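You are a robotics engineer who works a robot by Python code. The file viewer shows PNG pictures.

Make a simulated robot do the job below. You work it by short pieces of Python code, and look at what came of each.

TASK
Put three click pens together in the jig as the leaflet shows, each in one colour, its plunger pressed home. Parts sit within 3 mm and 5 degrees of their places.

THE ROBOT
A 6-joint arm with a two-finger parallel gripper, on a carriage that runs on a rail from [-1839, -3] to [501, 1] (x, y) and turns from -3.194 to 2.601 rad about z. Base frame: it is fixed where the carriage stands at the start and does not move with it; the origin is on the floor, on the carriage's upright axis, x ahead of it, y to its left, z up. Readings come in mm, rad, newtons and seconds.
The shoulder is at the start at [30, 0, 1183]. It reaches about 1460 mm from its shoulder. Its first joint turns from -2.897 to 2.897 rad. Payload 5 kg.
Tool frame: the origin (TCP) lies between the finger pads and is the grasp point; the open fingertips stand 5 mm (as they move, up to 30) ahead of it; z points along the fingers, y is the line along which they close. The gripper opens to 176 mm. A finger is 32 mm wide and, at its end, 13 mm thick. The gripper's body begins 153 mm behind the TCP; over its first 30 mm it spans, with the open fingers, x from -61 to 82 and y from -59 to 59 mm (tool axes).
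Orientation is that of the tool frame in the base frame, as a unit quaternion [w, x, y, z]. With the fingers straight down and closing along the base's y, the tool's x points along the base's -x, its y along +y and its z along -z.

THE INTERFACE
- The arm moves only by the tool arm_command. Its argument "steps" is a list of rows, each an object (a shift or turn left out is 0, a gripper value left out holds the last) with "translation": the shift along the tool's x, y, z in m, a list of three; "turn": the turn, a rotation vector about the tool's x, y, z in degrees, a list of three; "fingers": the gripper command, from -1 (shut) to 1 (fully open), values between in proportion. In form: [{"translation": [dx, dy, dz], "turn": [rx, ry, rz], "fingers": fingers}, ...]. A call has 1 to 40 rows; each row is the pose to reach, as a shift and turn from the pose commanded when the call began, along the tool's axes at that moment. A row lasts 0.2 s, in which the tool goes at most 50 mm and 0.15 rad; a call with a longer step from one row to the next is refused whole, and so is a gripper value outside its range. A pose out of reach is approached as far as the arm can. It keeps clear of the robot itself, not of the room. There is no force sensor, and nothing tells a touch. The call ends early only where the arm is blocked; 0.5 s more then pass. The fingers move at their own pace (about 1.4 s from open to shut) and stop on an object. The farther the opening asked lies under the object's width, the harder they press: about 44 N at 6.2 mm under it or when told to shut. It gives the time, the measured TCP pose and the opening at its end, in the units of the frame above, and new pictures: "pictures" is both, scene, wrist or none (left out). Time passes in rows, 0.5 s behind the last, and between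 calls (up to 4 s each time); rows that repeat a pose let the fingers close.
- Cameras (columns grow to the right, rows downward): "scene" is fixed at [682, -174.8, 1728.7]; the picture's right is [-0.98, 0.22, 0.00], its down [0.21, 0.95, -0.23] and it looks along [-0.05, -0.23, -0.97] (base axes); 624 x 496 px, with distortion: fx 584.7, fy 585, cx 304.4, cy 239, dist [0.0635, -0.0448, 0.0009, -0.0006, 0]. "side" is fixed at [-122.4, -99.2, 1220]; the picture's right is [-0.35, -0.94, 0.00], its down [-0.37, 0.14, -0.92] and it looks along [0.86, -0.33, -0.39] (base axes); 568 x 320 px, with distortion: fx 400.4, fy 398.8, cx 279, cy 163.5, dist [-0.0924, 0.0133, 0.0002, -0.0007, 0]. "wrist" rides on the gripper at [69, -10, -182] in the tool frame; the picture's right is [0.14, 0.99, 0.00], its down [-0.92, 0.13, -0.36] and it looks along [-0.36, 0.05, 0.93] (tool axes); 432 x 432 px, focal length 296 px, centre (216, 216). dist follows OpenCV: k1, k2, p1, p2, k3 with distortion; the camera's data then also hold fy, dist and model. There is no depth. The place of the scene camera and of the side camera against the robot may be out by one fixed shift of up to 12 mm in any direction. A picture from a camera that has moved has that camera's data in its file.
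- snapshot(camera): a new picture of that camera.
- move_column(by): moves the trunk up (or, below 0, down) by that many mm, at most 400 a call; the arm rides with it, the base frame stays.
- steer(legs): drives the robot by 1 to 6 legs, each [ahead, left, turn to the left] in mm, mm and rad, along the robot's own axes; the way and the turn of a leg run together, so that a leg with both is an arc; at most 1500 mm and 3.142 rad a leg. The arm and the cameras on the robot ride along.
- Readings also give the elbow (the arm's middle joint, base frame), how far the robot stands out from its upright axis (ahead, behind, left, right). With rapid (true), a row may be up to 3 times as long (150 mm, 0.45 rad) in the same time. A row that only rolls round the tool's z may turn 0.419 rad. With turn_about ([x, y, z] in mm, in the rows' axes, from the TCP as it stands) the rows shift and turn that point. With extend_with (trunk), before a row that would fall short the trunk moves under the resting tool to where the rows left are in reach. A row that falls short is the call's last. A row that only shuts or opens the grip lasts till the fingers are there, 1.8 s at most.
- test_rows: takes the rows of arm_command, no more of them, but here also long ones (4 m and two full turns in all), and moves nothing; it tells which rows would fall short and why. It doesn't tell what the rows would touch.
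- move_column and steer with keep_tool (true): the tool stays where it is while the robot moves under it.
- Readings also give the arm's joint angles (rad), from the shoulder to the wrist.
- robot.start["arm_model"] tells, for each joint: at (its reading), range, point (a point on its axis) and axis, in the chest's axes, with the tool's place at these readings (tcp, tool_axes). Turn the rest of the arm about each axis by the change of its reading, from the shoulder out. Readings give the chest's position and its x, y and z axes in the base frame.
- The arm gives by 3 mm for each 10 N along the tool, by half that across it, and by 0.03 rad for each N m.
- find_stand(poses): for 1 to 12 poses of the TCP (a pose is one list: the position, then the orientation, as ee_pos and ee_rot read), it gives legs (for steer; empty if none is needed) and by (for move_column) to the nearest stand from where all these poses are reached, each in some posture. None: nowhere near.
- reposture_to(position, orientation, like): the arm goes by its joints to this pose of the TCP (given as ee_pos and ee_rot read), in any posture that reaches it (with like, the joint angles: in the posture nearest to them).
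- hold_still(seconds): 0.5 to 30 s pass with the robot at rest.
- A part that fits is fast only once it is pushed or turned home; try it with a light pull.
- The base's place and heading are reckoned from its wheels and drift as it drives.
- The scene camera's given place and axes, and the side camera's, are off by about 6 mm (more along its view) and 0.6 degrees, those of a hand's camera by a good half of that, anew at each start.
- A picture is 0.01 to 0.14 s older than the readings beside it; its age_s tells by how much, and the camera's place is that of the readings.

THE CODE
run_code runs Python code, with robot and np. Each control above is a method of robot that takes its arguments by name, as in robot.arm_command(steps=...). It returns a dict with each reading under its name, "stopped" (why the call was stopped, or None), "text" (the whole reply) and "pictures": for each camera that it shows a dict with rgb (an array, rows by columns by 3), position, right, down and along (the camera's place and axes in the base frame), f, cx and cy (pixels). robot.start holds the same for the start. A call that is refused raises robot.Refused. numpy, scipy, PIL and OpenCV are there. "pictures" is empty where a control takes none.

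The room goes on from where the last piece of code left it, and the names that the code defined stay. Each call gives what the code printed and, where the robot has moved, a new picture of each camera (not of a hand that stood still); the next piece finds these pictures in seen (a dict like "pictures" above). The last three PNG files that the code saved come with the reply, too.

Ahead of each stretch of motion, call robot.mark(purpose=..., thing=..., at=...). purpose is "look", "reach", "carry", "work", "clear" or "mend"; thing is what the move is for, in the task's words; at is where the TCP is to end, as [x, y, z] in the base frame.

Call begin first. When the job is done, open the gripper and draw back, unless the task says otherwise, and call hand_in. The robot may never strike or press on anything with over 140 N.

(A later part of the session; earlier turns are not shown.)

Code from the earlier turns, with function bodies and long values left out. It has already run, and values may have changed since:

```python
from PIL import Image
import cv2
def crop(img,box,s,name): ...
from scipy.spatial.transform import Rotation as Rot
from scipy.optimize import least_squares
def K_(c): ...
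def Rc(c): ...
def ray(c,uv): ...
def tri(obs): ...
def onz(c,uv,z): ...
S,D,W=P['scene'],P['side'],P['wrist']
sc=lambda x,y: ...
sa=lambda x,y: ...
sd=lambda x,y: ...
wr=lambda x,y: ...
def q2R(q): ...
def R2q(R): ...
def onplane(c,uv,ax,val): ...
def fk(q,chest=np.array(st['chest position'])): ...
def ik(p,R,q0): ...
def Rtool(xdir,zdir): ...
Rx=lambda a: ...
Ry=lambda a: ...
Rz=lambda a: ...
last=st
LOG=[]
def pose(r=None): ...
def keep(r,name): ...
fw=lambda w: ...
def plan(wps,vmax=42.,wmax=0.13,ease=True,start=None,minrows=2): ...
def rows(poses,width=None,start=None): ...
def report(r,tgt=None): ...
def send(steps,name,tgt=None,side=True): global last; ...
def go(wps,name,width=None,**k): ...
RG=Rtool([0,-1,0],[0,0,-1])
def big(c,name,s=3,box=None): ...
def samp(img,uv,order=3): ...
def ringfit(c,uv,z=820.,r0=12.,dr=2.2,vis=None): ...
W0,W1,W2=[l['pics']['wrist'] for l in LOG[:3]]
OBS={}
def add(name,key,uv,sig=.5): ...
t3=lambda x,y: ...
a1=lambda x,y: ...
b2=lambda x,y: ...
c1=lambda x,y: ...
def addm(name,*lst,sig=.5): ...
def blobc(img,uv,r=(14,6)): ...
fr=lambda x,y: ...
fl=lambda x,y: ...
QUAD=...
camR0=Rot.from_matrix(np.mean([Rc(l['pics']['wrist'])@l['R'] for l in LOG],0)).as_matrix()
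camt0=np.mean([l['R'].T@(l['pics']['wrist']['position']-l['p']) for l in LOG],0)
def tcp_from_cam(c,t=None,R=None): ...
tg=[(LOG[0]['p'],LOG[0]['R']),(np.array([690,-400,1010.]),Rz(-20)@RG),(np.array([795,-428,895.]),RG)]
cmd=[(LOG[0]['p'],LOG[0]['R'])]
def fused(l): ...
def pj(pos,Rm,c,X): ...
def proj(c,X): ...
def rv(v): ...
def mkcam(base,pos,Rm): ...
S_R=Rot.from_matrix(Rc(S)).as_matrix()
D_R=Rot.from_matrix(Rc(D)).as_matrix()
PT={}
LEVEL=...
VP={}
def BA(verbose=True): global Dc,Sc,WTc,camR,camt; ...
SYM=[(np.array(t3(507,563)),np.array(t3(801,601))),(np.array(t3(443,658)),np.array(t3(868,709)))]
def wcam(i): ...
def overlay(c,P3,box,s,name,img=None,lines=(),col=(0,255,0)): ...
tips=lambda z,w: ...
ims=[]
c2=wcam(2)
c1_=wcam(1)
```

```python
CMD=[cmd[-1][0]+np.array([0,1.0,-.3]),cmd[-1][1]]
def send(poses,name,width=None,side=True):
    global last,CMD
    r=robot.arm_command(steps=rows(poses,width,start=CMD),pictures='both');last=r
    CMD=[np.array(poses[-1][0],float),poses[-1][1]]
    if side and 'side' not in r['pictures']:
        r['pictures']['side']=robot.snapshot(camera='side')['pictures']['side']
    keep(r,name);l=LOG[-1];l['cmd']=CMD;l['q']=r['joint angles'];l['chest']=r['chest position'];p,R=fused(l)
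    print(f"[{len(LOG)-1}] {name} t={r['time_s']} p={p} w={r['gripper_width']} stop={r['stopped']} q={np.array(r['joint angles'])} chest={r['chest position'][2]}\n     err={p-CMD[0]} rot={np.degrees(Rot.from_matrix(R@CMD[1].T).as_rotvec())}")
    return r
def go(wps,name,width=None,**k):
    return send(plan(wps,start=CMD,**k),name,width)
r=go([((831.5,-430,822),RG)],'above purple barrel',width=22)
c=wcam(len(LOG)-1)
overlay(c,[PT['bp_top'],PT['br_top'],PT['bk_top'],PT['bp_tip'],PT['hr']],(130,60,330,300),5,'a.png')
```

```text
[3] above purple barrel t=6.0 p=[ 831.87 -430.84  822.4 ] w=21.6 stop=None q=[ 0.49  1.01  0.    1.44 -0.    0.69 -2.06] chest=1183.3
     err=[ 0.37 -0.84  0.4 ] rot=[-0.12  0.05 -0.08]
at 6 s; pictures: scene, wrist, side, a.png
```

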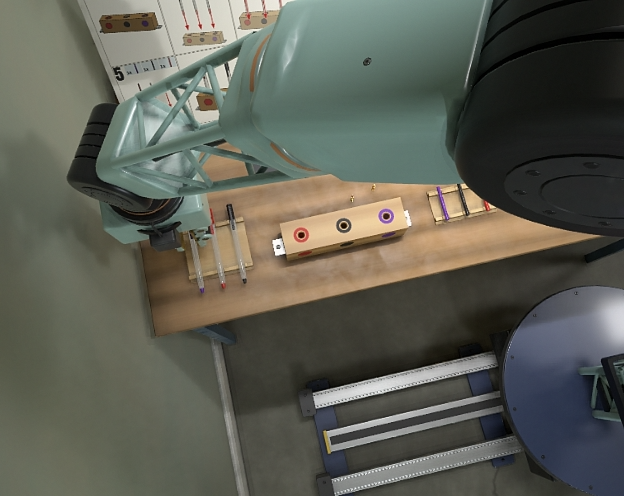

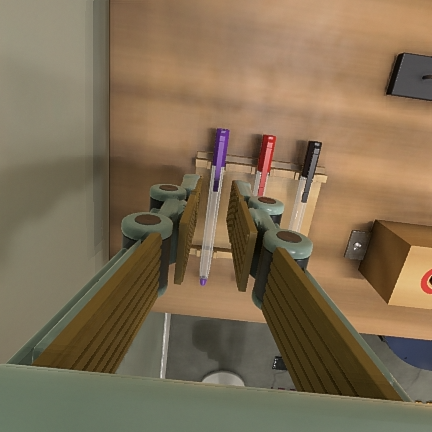

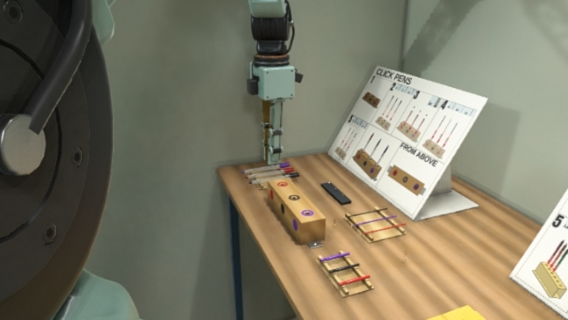

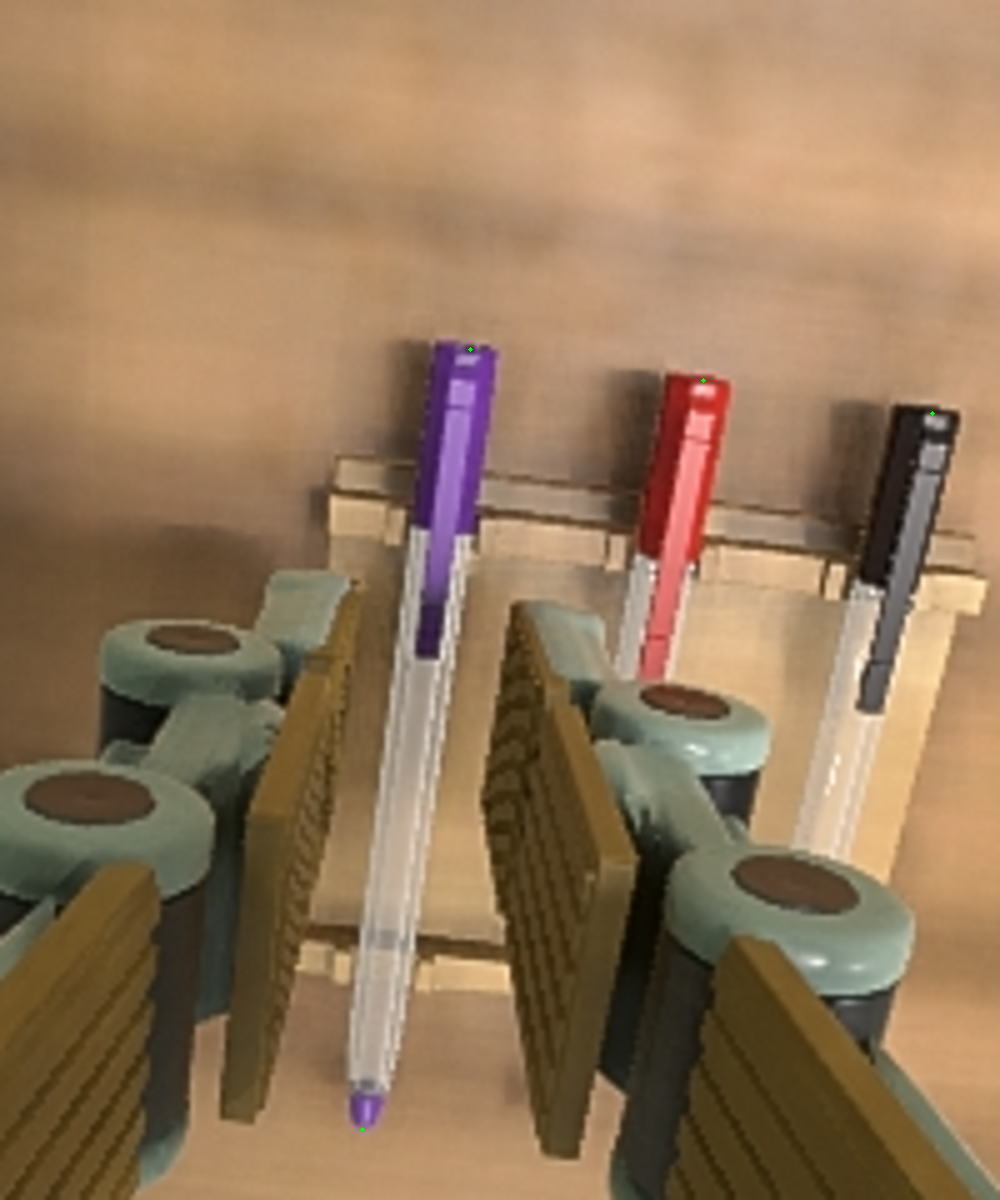

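```python
o3=lambda x,y:(130+x/5-.5,60+y/5-.5)
addm('bp_top',(3,o3(466,344)));addm('br_top',(3,o3(699,376)));addm('bk_top',(3,o3(926,408)));addm('bp_tip',(3,o3(364,1127)))
def grasp(p,R,name,w0,w1,via=()):
    pl=plan(list(via)+[(p,R)],start=CMD,minrows=3)
    return send(pl+[pl[-1]]*2,name,[w0]*(len(pl)+1)+[w1])
r=grasp((831.7,-429,799),RG,'grip purple barrel',22,5.)
c=wcam(len(LOG)-1)
overlay(c,[PT['bp_top'],PT['br_top'],PT['bk_top'],PT['bp_tip']],(130,100,340,330),5,'a.png')
big(r['pictures']['side'],'b.png',8,(220,100,340,210))
```

```text
[4] grip purple barrel t=8.6 p=[ 833.11 -430.72  799.26] w=8.8 stop=None q=[ 0.49  1.04  0.    1.43 -0.    0.67 -2.06] chest=1183.3
     err=[ 1.41 -1.72  0.26] rot=[ 0.09  0.12 -0.11]
at 9 s; pictures: scene, wrist, side, a.png, b.png
```

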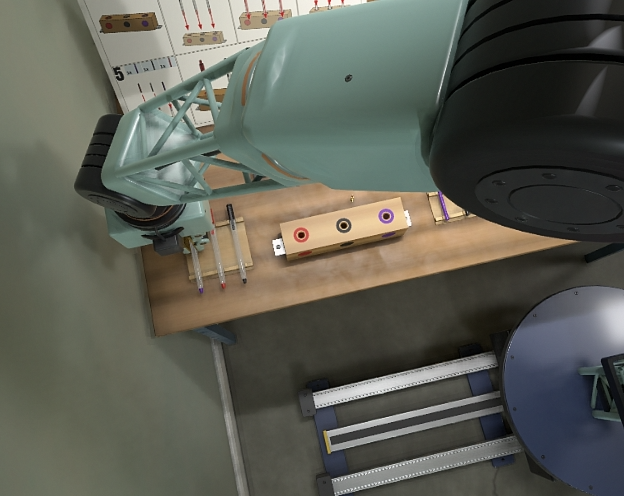

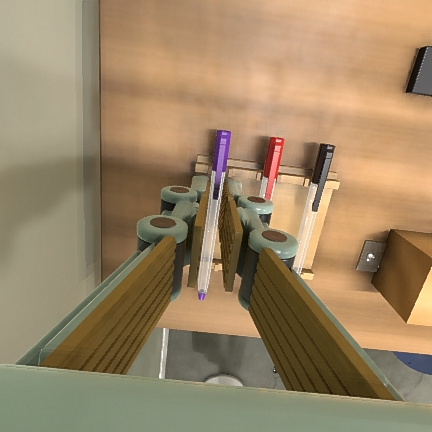

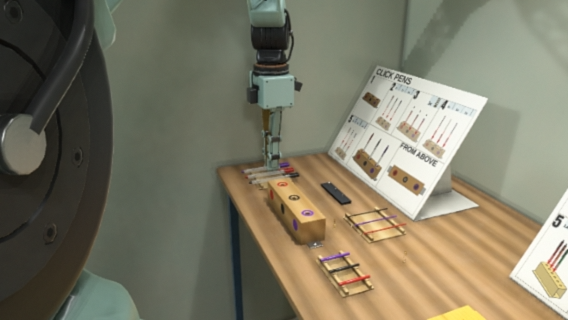

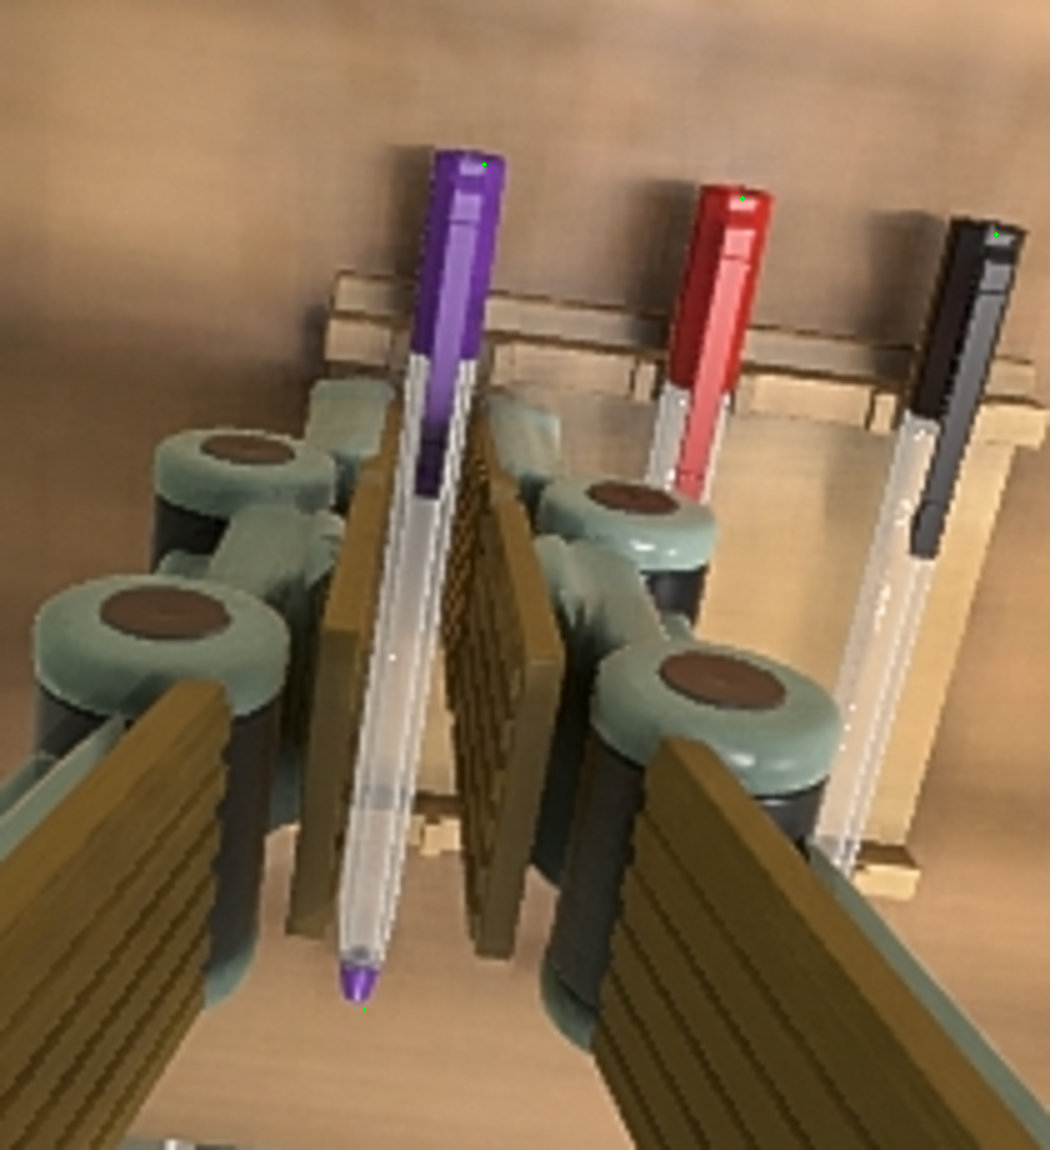

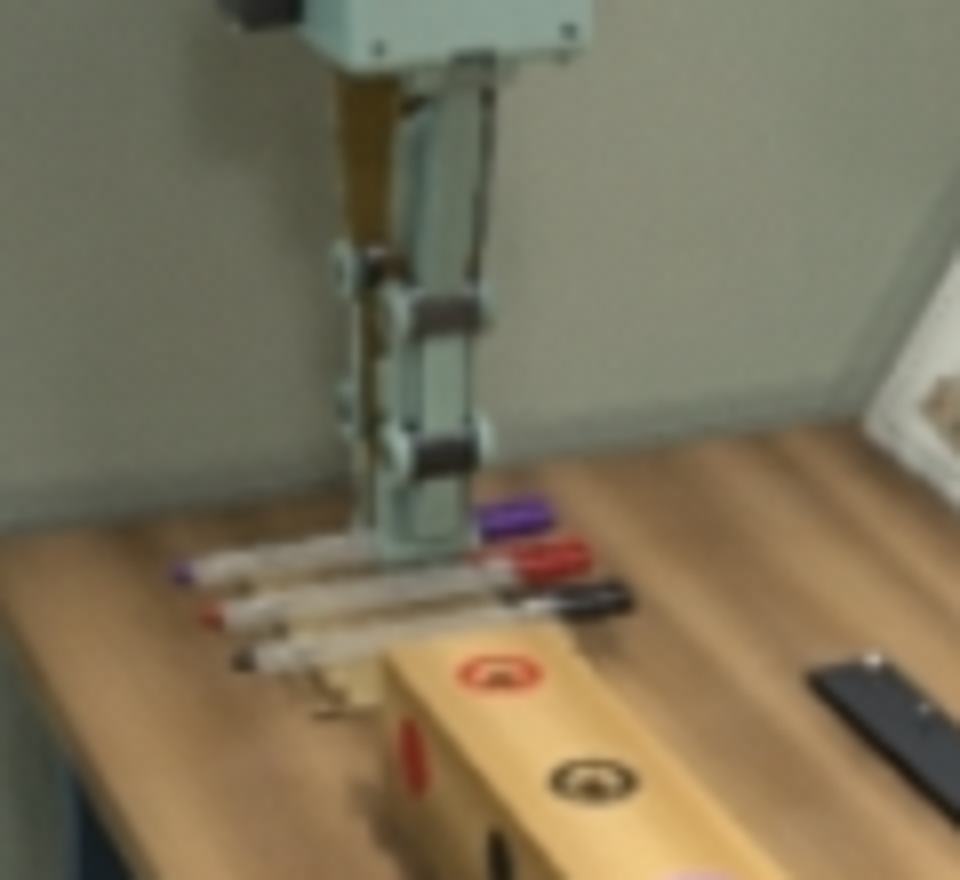

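```python
o4=lambda x,y:(130+x/5-.5,100+y/5-.5)
addm('br_top',(4,o4(737,187)));addm('bk_top',(4,o4(989,222)))
RH=Rx(-90)@RG
robot.mark(purpose='carry',thing='purple barrel',at=[517.5,-372.5,855])
wps=[((831.7,-429,835),RG),((790,-415,890),Rx(-15)@RG),((620,-385,935),Rx(-55)@RG)]
pl=plan(wps+[((517.5,-372.5,912),RH)],start=CMD);print(len(pl),robot.test_rows(steps=rows(pl,start=CMD))['text'])
r=go(wps,'carry purple barrel')
c=wcam(len(LOG)-1)
overlay(c,[PT[k] for k in PT if (PT[k]-c['position'])@c['along']>50],(0,0,432,432),3,'a.png')
```

```text
15 every row is in reach
[5] carry purple barrel t=11.2 p=[ 619.49 -385.69  934.69] w=8.8 stop=None q=[ 0.19  0.83  0.    2.22 -1.7   0.94 -0.11] chest=1183.3
     err=[-0.51 -0.69 -0.31] rot=[ 0.05 -0.34  0.25]
at 11 s; pictures: scene, wrist, side, a.png
```

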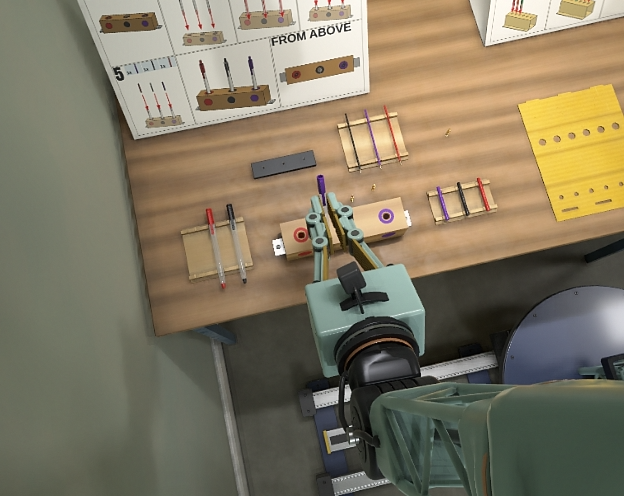

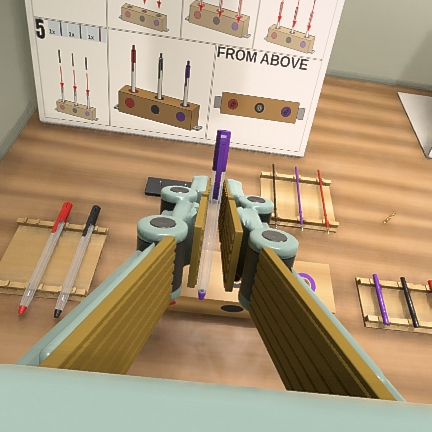

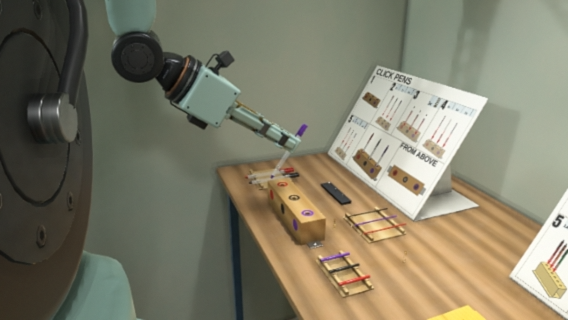

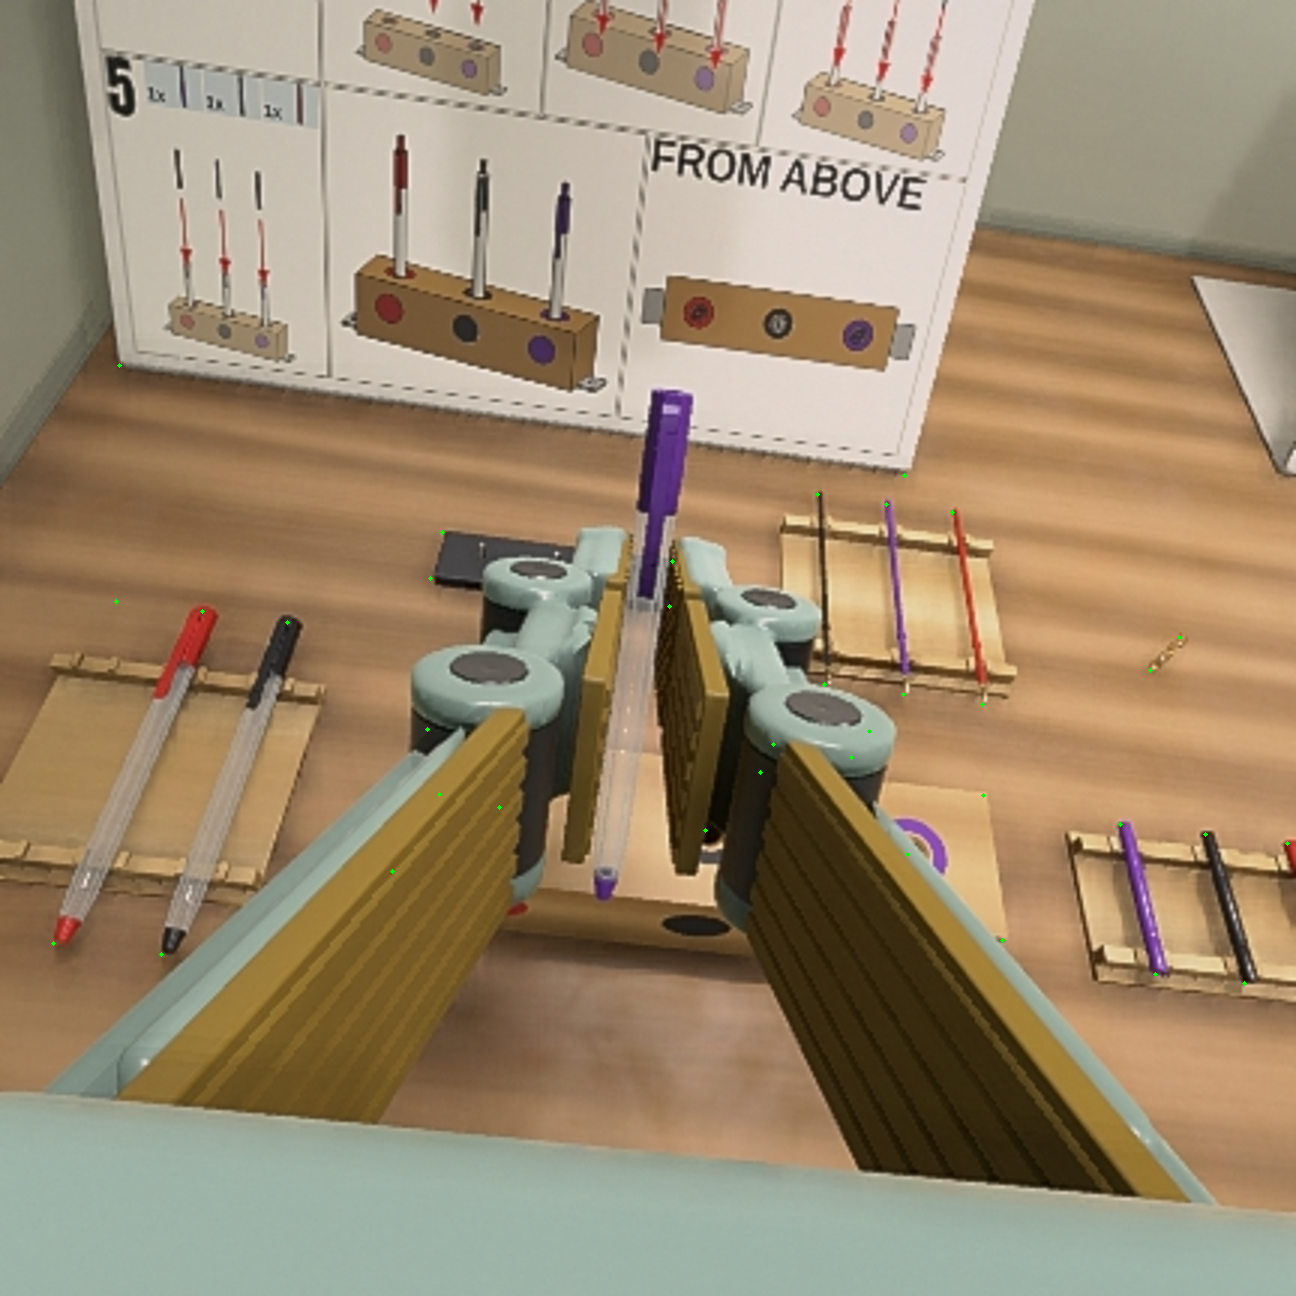

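```python
W5=LOG[5]['pics']['wrist']
crop(W5['rgb'],(25,10,315,160),5,'a.png');crop(W5['rgb'],(250,145,432,340),7,'b.png');crop(W5['rgb'],(0,165,170,330),7,'c.png')
```

```text
at 11 s; pictures: a.png, b.png, c.png
```

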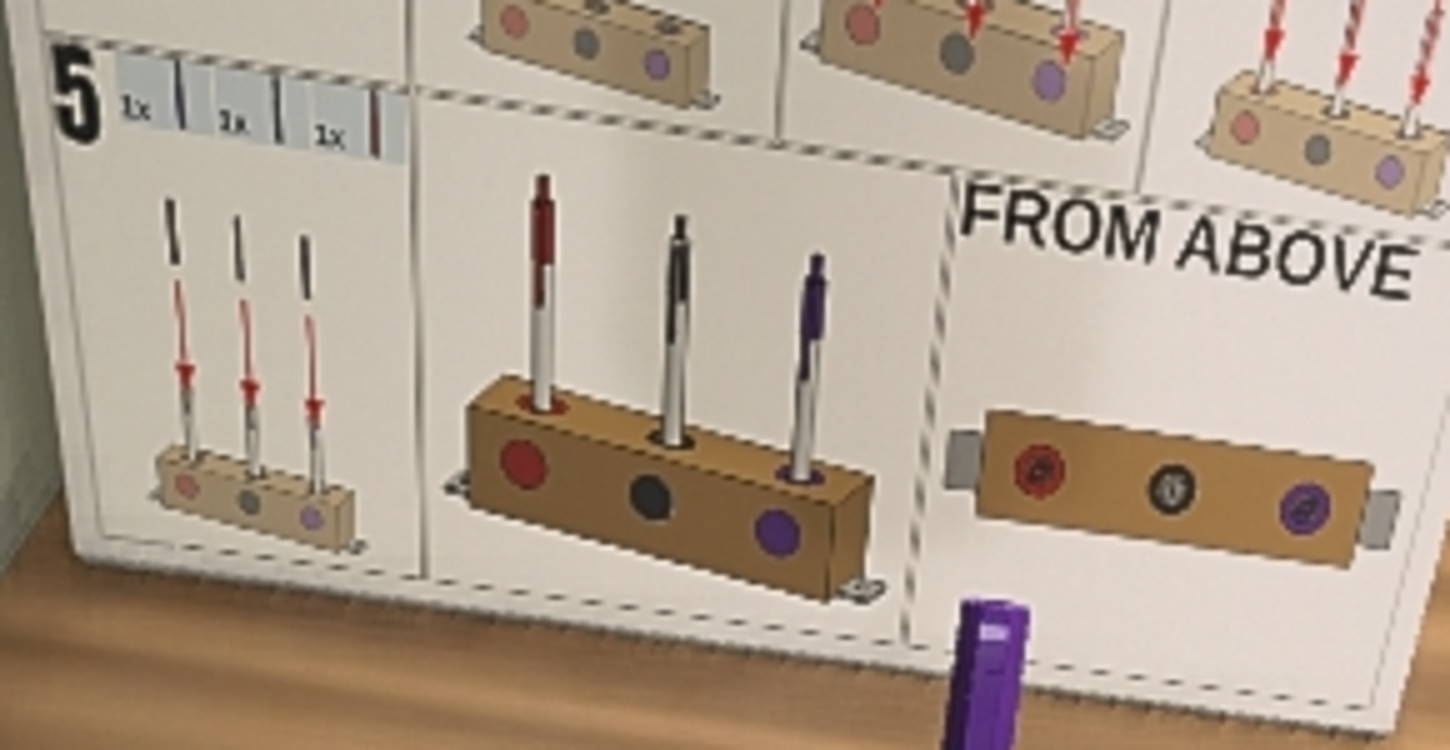

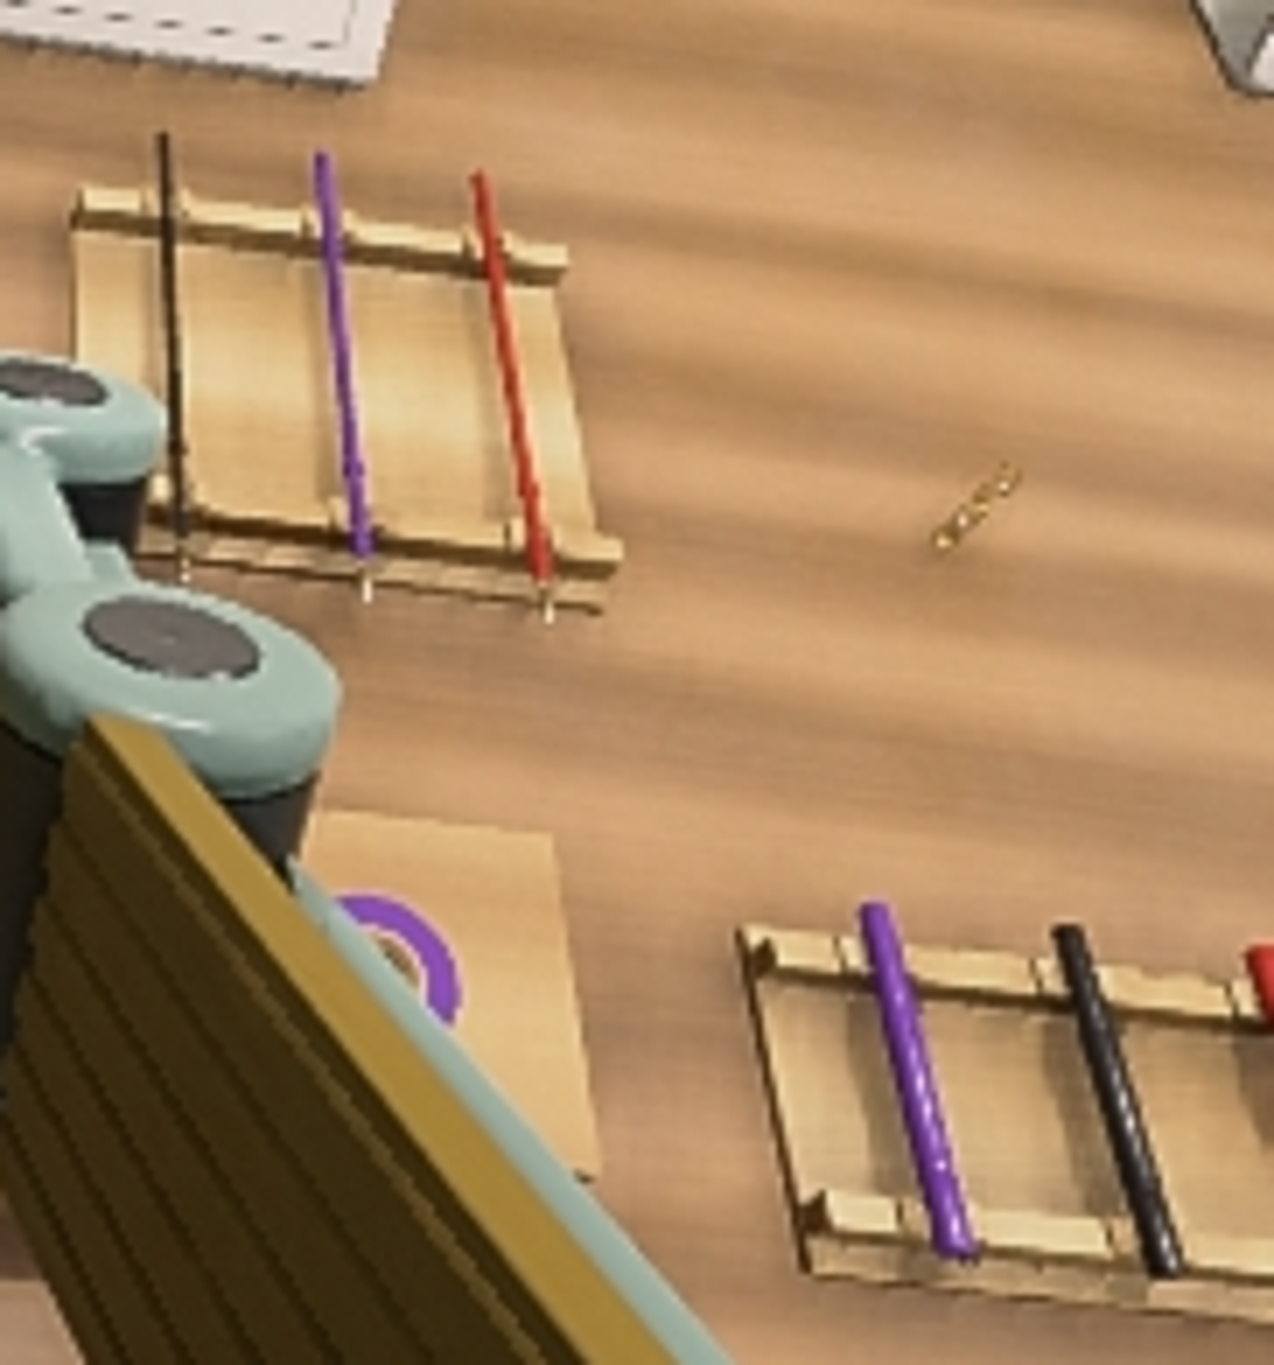

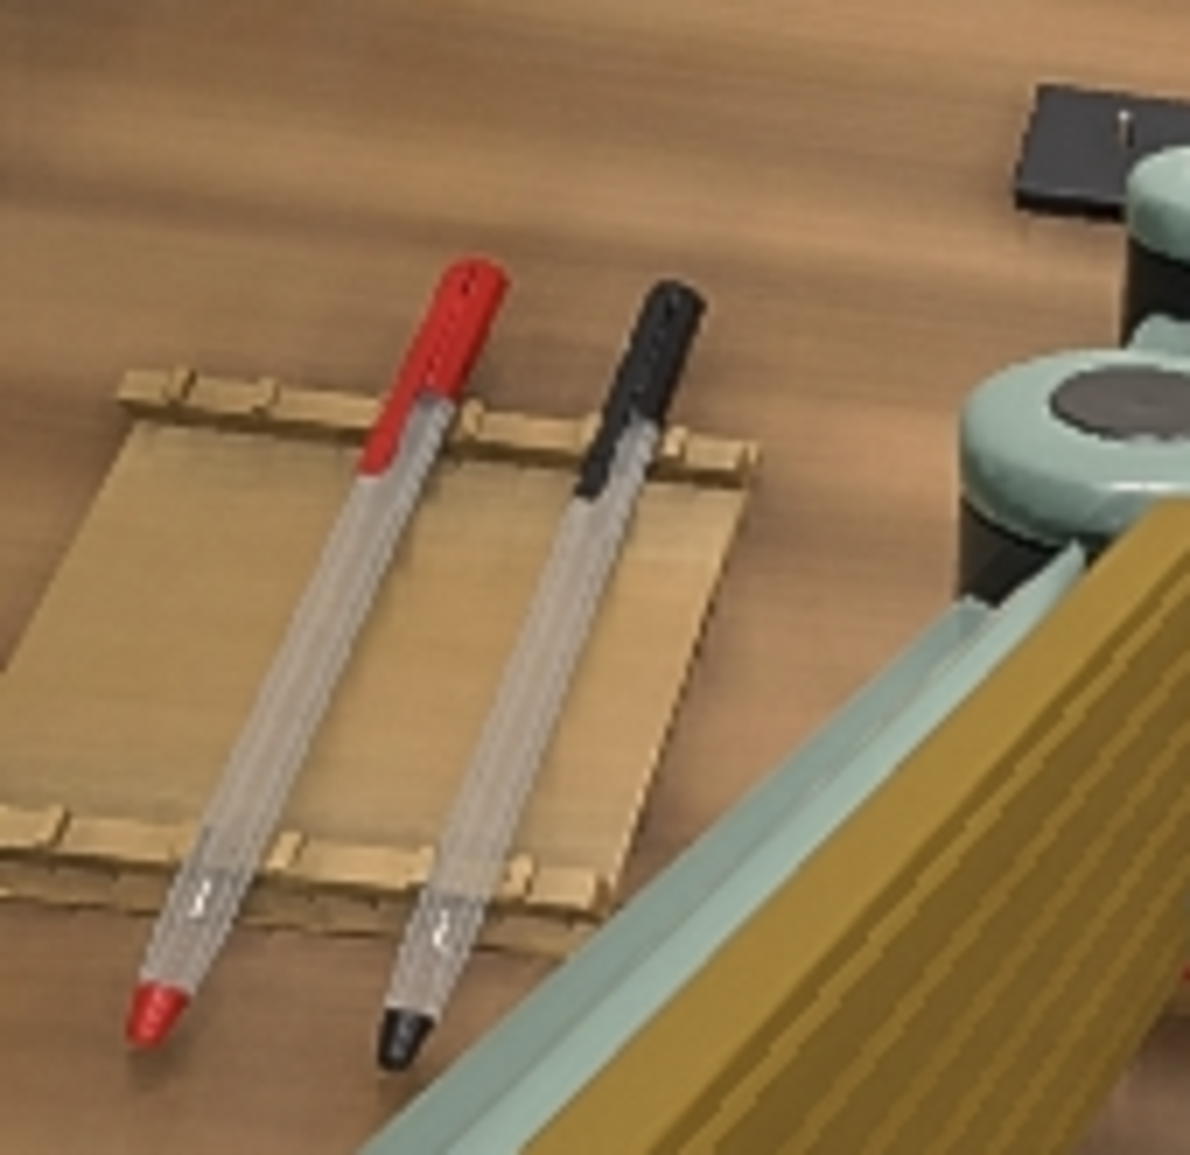

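```python
b5=lambda x,y:(250+x/7-.5,145+y/7-.5); c5=lambda x,y:(x/7-.5,165+y/7-.5)
for n,uv,s in [('rk_top',b5(162,135),.5),('rp_top',b5(321,155),.5),('rr_top',b5(478,176),.5),('rp_tip',b5(368,603),.7),('rr_tip',b5(550,626),.7),('s3_top',b5(1012,471),.7),('s3_bot',b5(941,545),.7),
  ('j_br',b5(551,835),.5),('j_fr',b5(598,1176),.5),('pp_a',b5(874,911),.6),('pp_b',b5(961,1250),.6),('pk_a',b5(1066,932),.6),('pk_b',b5(1167,1268),.6),('pl_bl',c5(1039,86),.5),('pl_fl',c5(1015,192),.5),
  ('br_top',c5(481,275),.8),('bk_top',c5(678,299),.8),('br_tip',c5(143,1042),.6),('bk_tip',c5(394,1062),.6),('lf_bl',t3(119,365),.8),('lf_br',b5(376,80),.8)]: add(n,5,uv,s)
off0=np.array([0,1.0,-.3])
for i in range(3): LOG[i]['cmd']=[cmd[i][0]+off0,cmd[i][1]]
def fused_r(l):
    p,R=tcp_from_cam(l['pics']['wrist'])
    return (p+l['p'])/2,Rot.from_matrix([R,l['R']]).mean().as_matrix()
def fused(l):
    p,R=fused_r(l)
    if l.get('contact'): return p,R
    return .4*p+.6*l['cmd'][0],Rot.from_matrix([R,l['cmd'][1]]).mean(weights=[.8,.2]).as_matrix()
def send(poses,name,width=None,side=True):
    global last,CMD
    r=robot.arm_command(steps=rows(poses,width,start=CMD),pictures='both');last=r
    CMD=[np.array(poses[-1][0],float),poses[-1][1]]
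    if side and 'side' not in r['pictures']:
        r['pictures']['side']=robot.snapshot(camera='side')['pictures']['side']
    keep(r,name);l=LOG[-1];l['cmd']=CMD;l['q']=r['joint angles'];l['chest']=r['chest position'];p,R=fused_r(l)
    print(f"[{len(LOG)-1}] {name} t={r['time_s']} p={p} w={r['gripper_width']} stop={r['stopped']} q={np.array(r['joint angles'])} chest={r['chest position'][2]}\n     err={p-CMD[0]} rot={np.degrees(Rot.from_matrix(R@CMD[1].T).as_rotvec())}")
    return r
BA(1)
```

```text
cost 43.2 n 239 wrist [-2.15  1.09  0.89 -0.28  0.01 -0.65] [0.56 0.3  0.71 0.17 0.11 0.12] 
scene [13.89 -4.97 -8.49  0.77  0.2  -0.13] side [ 9.2  -1.24 -0.5   0.4   0.62  0.02] 
extra [ 17.33  28.83 -16.73  17.44  30.35 -66.86  15.88  88.65   3.27  16.08  90.47 -35.83]
view 0 [-0.04  0.22  0.12  0.01  0.01  0.01]
view 1 [-0.12  0.15 -0.19  0.04  0.    0.07]
view 2 [-0.08 -0.14  0.15 -0.03  0.01 -0.  ]
view 3 [-0.23 -0.25  0.02 -0.01  0.01 -0.02]
view 4 [ 0.01  0.02  0.01  0.    0.   -0.  ]
view 5 [ 0.49  0.01 -0.09  0.01 -0.09 -0.  ]
hk [ 586.38 -393.91  813.16] [0.45 0.46 0.65] 
hp [ 516.47 -394.05  813.12] [0.54 0.53 0.67] 
hr [ 656.27 -393.69  813.04] [0.36 0.43 0.66] 
j_bl [ 686.29 -419.64  813.02] [0.48 0.55 0.7 ] 
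j_fl [ 686.08 -368.11  813.03] [0.49 0.54 0.69] 
j_br [ 486.62 -419.77  813.04] [0.65 0.65 0.69] 
j_fr [ 487.13 -367.79  813.03] [0.66 0.6  0.69] 
j_bl0 [ 686.48 -418.79  761.04] [0.83 0.85 1.16] 
pl_bl [ 711.37 -546.99  767.57] [0.48 0.65 0.85] 
pl_br [ 602.09 -547.29  767.65] [0.68 0.78 0.87] 
pl_fr [ 601.69 -520.39  767.62] [0.62 0.68 0.85] 
pl_fl [ 711.08 -519.66  767.6 ] [0.46 0.62 0.85] 
bp_top [ 831.53 -479.87  777.25] [0.4  0.5  0.76] 
br_top [ 796.49 -479.86  777.24] [0.34 0.47 0.75] 
bk_top [ 761.61 -479.74  777.2 ] [0.37 0.48 0.74] 
bp_tip [ 831.34 -342.86  777.29] [0.48 0.54 0.75] 
br_tip [ 796.13 -343.39  777.19] [0.48 0.49 0.74] 
bk_tip [ 761.03 -343.94  777.22] [0.57 0.57 0.76] 
pp_a [ 411.49 -433.14  776.09] [0.83 0.78 0.89] 
pp_b [ 411.54 -373.94  776.17] [0.83 0.72 0.89] 
pk_a [ 376.28 -432.97  776.09] [1.04 0.95 0.9 ] 
pk_b [ 376.85 -374.89  776.15] [1.02 0.84 0.9 ] 
pr_a [ 341.1  -433.53  776.13] [1.2  1.08 0.91] 
pr_b [ 341.78 -374.77  776.15] [1.2  1.01 0.91] 
rk_top [ 531.87 -598.73  773.48] [0.82 1.15 0.96] 
rp_top [ 496.61 -598.57  773.49] [0.87 1.18 0.96] 
rr_top [ 461.77 -598.65  773.5 ] [0.93 1.2  0.96] 
s3_top [ 368.1 -525.8  786. ] [1.12 1.19 1.3 ] 
s3_bot [ 368.1  -523.96  761.02] [1.15 1.22 1.13] 
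rk_tip [ 531.61 -484.98  773.49] [0.81 0.85 0.97] 
rp_tip [ 496.3  -484.78  773.48] [0.77 0.83 0.97] 
rr_tip [ 461.19 -484.49  773.47] [0.83 0.86 0.97] 
s2_top [ 517.18 -457.06  785.32] [0.95 1.   1.89] 
s2_bot [ 517.26 -457.3   761.05] [0.95 0.98 1.15] 
s1_top [ 556.76 -446.17  783.82] [1.   1.08 2.76] 
s1_bot [ 556.99 -445.27  761.03] [1.08 1.09 1.16] 
lf_bl [ 899.44 -634.84  763.53] [1.29 1.61 2.05] 
lf_br [ 479.58 -632.42  764.27] [1.05 1.5  1.7 ] 
tab_c [ 919.46 -294.01  761.  ] [1.   1.01 1.15]
at 11 s; pictures: none, as the robot has not moved
```

```python
r=go([((545,-375,925),Rx(-80)@RG),((516.5,-372.3,909),RH)],'barrel over purple hole')
i=len(LOG)-1;c=wcam(i)
def circ(C,r,n=33,ax=2):
    t=np.linspace(0,2*np.pi,n);o=np.zeros((n,3));a,b=[k for k in range(3) if k!=ax];o[:,a]=r*np.cos(t);o[:,b]=r*np.sin(t);return C+o
overlay(c,[PT['hp'],PT['hk']],(100,230,300,370),7,'a.png',lines=[circ(PT['hp'],12),circ(PT['hk'],12)])
big(r['pictures']['side'],'b.png',9,(250,120,370,240))
big(r['pictures']['wrist'],'c.png',3)
```

```text
[6] barrel over purple hole t=13.0 p=[ 516.28 -372.84  910.34] w=8.8 stop=None q=[ 0.08  1.23  0.    2.31 -1.65  1.6   0.39] chest=1183.3
     err=[-0.22 -0.54  1.34] rot=[-0.05  0.26  0.31]
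at 13 s; pictures: scene, wrist, side, a.png, b.png, c.png
```

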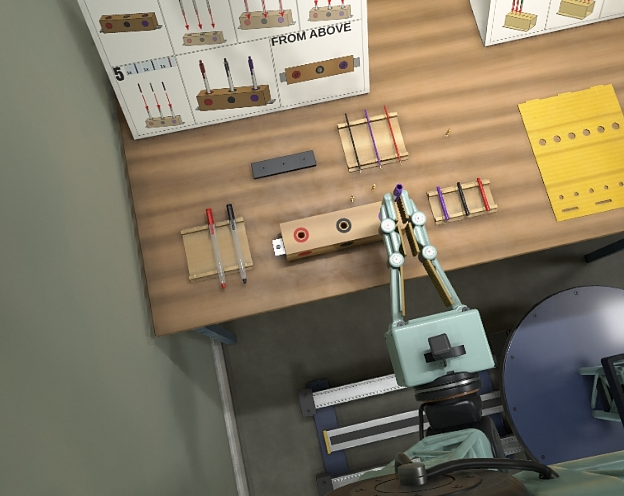

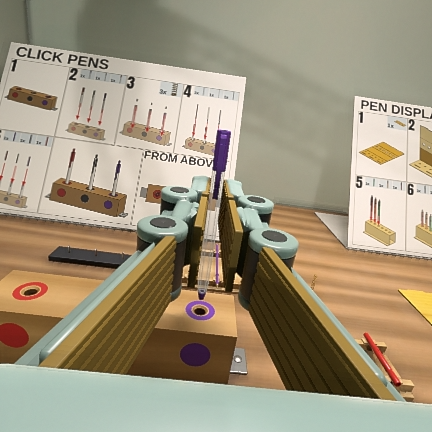

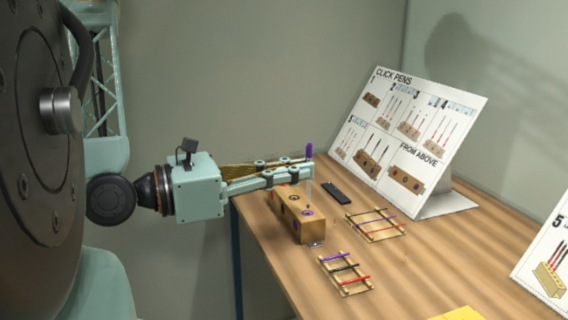

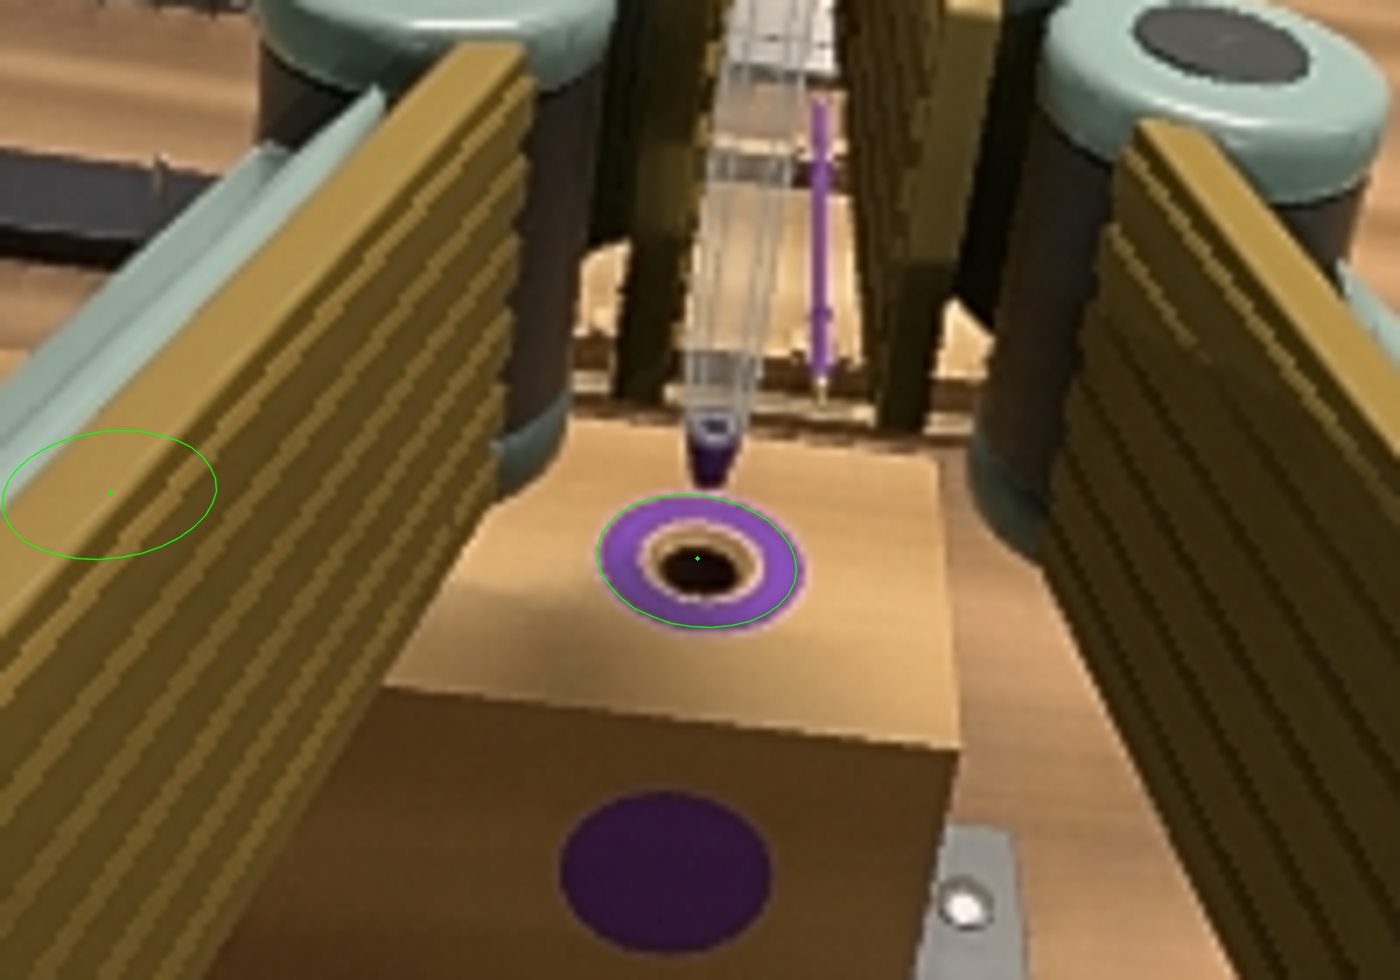

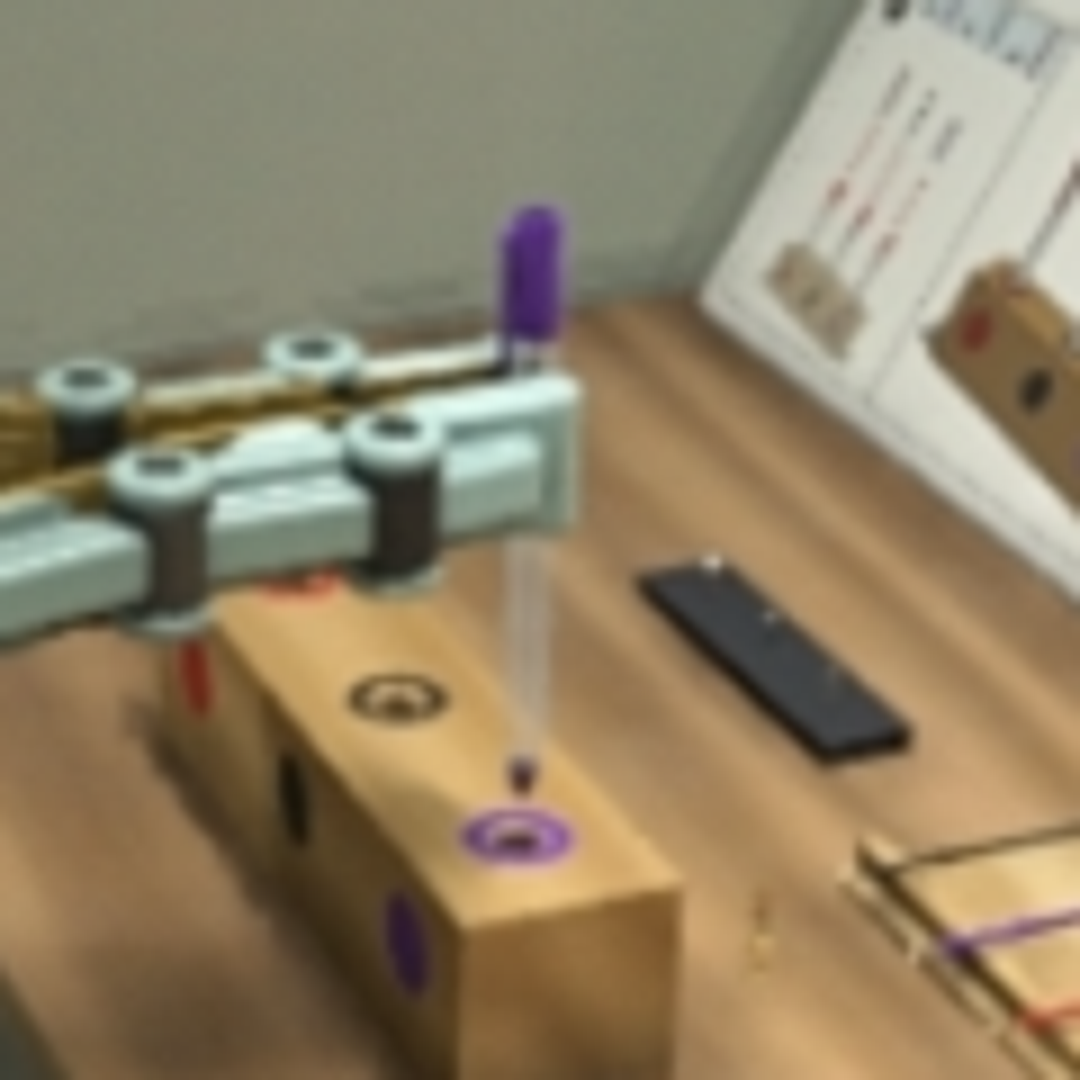

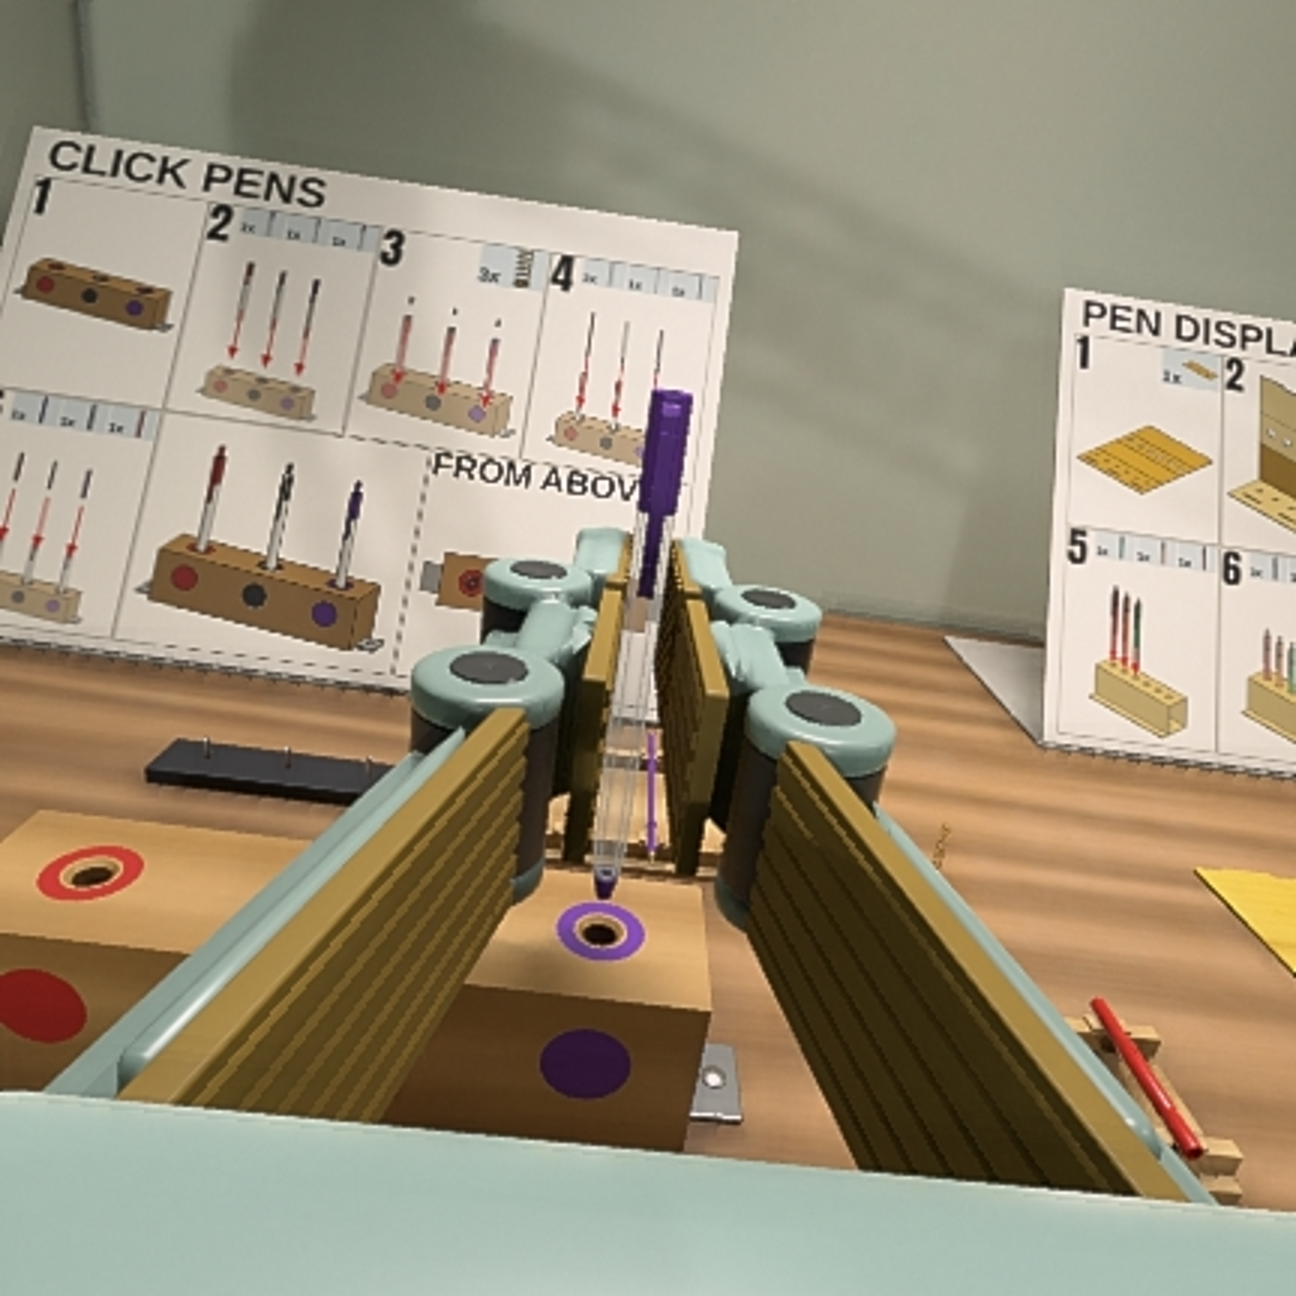

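```python
o6=lambda x,y:(100+x/7-.5,230+y/7-.5); d6=lambda x,y:(250+x/9-.5,120+y/9-.5)
c=wcam(6)
for n in ('hp','hr'):
    u,r0,e=ringfit(c,proj(c,PT[n]),z=PT[n][2]);print(n,u,r0,e);add(n,6,u,.15)
for n,uv,s in [('j_br',o6(936,458),.5),('j_fr',o6(959,749),.4),('j_bl',t3(37,810),.6),('pl_bl',t3(177,739),.6),('pl_fl',t3(146,768),.6),('rp_top',o6(819,102),.5),('rp_tip',o6(822,403),.6),('s3_top',t3(947,825),.8),('pr_a',t3(1098,1004),.8),('pr_b',t3(1193,1149),.8)]: add(n,6,uv,s)
for n in ('hr','hk','hp'):
    u,r0,e=ringfit(Dc,proj(Dc,PT[n]),z=PT[n][2],dr=4);print(n,u,OBS[n]['D'][0],r0,e)
BA(0)
c=wcam(6);print(PT['hp'],PT['hk'],PT['hr'],VP[6][0],np.degrees(Rot.from_matrix(VP[6][1]@RH.T).as_rotvec()))
Dn=dict(Dc,rgb=LOG[6]['pics']['side']['rgb']);Sn=dict(Sc,rgb=LOG[6]['pics']['scene']['rgb'])
print('tip',tri([(c,o6(709,481)),(Dn,d6(521,796))]),'collar',tri([(c,o6(715,428)),(Dn,d6(522,765))]))
print('top',tri([(c,t3(672,394)),(Dn,d6(537,216))]))
overlay(Sn,[PT['hp']+[0,0,145]],(380,170,420,210),20,'a.png')
```

```text
hp [199.75 309.64] 12.205518837716436 0.2864630738783822
hr [ 30.13 290.29] 12.22517880183728 0.1312283313442455
hr [281.97 183.6 ] [281.93 183.79] 12.14377236335813 0.4855418274408332
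hk [293.65 197.06] [293.64 197.07] 12.622714263798684 0.4800751711712627
hp [307.06 212.38] [307.07 212.5 ] 12.240786314158935 0.2878728534077327
cost 49.8 n 263 wrist [-1.94  1.09  0.71 -0.29  0.02 -0.63] [0.48 0.27 0.46 0.16 0.1  0.11] 
scene [13.22 -4.67 -7.6   0.76  0.26 -0.14] side [ 8.07 -0.84 -2.25  0.19  0.61  0.17] 
extra [ 17.42  28.91 -16.44  17.57  30.4  -66.82  15.93  88.9    3.62  16.13  90.77 -35.52]
[ 516.11 -394.19  812.78] [ 586.11 -394.07  812.94] [ 656.08 -393.87  812.86] [ 516.72 -372.54  909.52] [-0.02  0.22  0.27]
tip (array([ 516.52, -394.79,  823.53]), [0.3, 0.3]) collar (array([ 516.73, -394.83,  831.14]), [0.2, 0.2])
top (array([ 517.47, -394.59,  959.42]), [0.3, 0.3])
at 13 s; pictures: a.png
```

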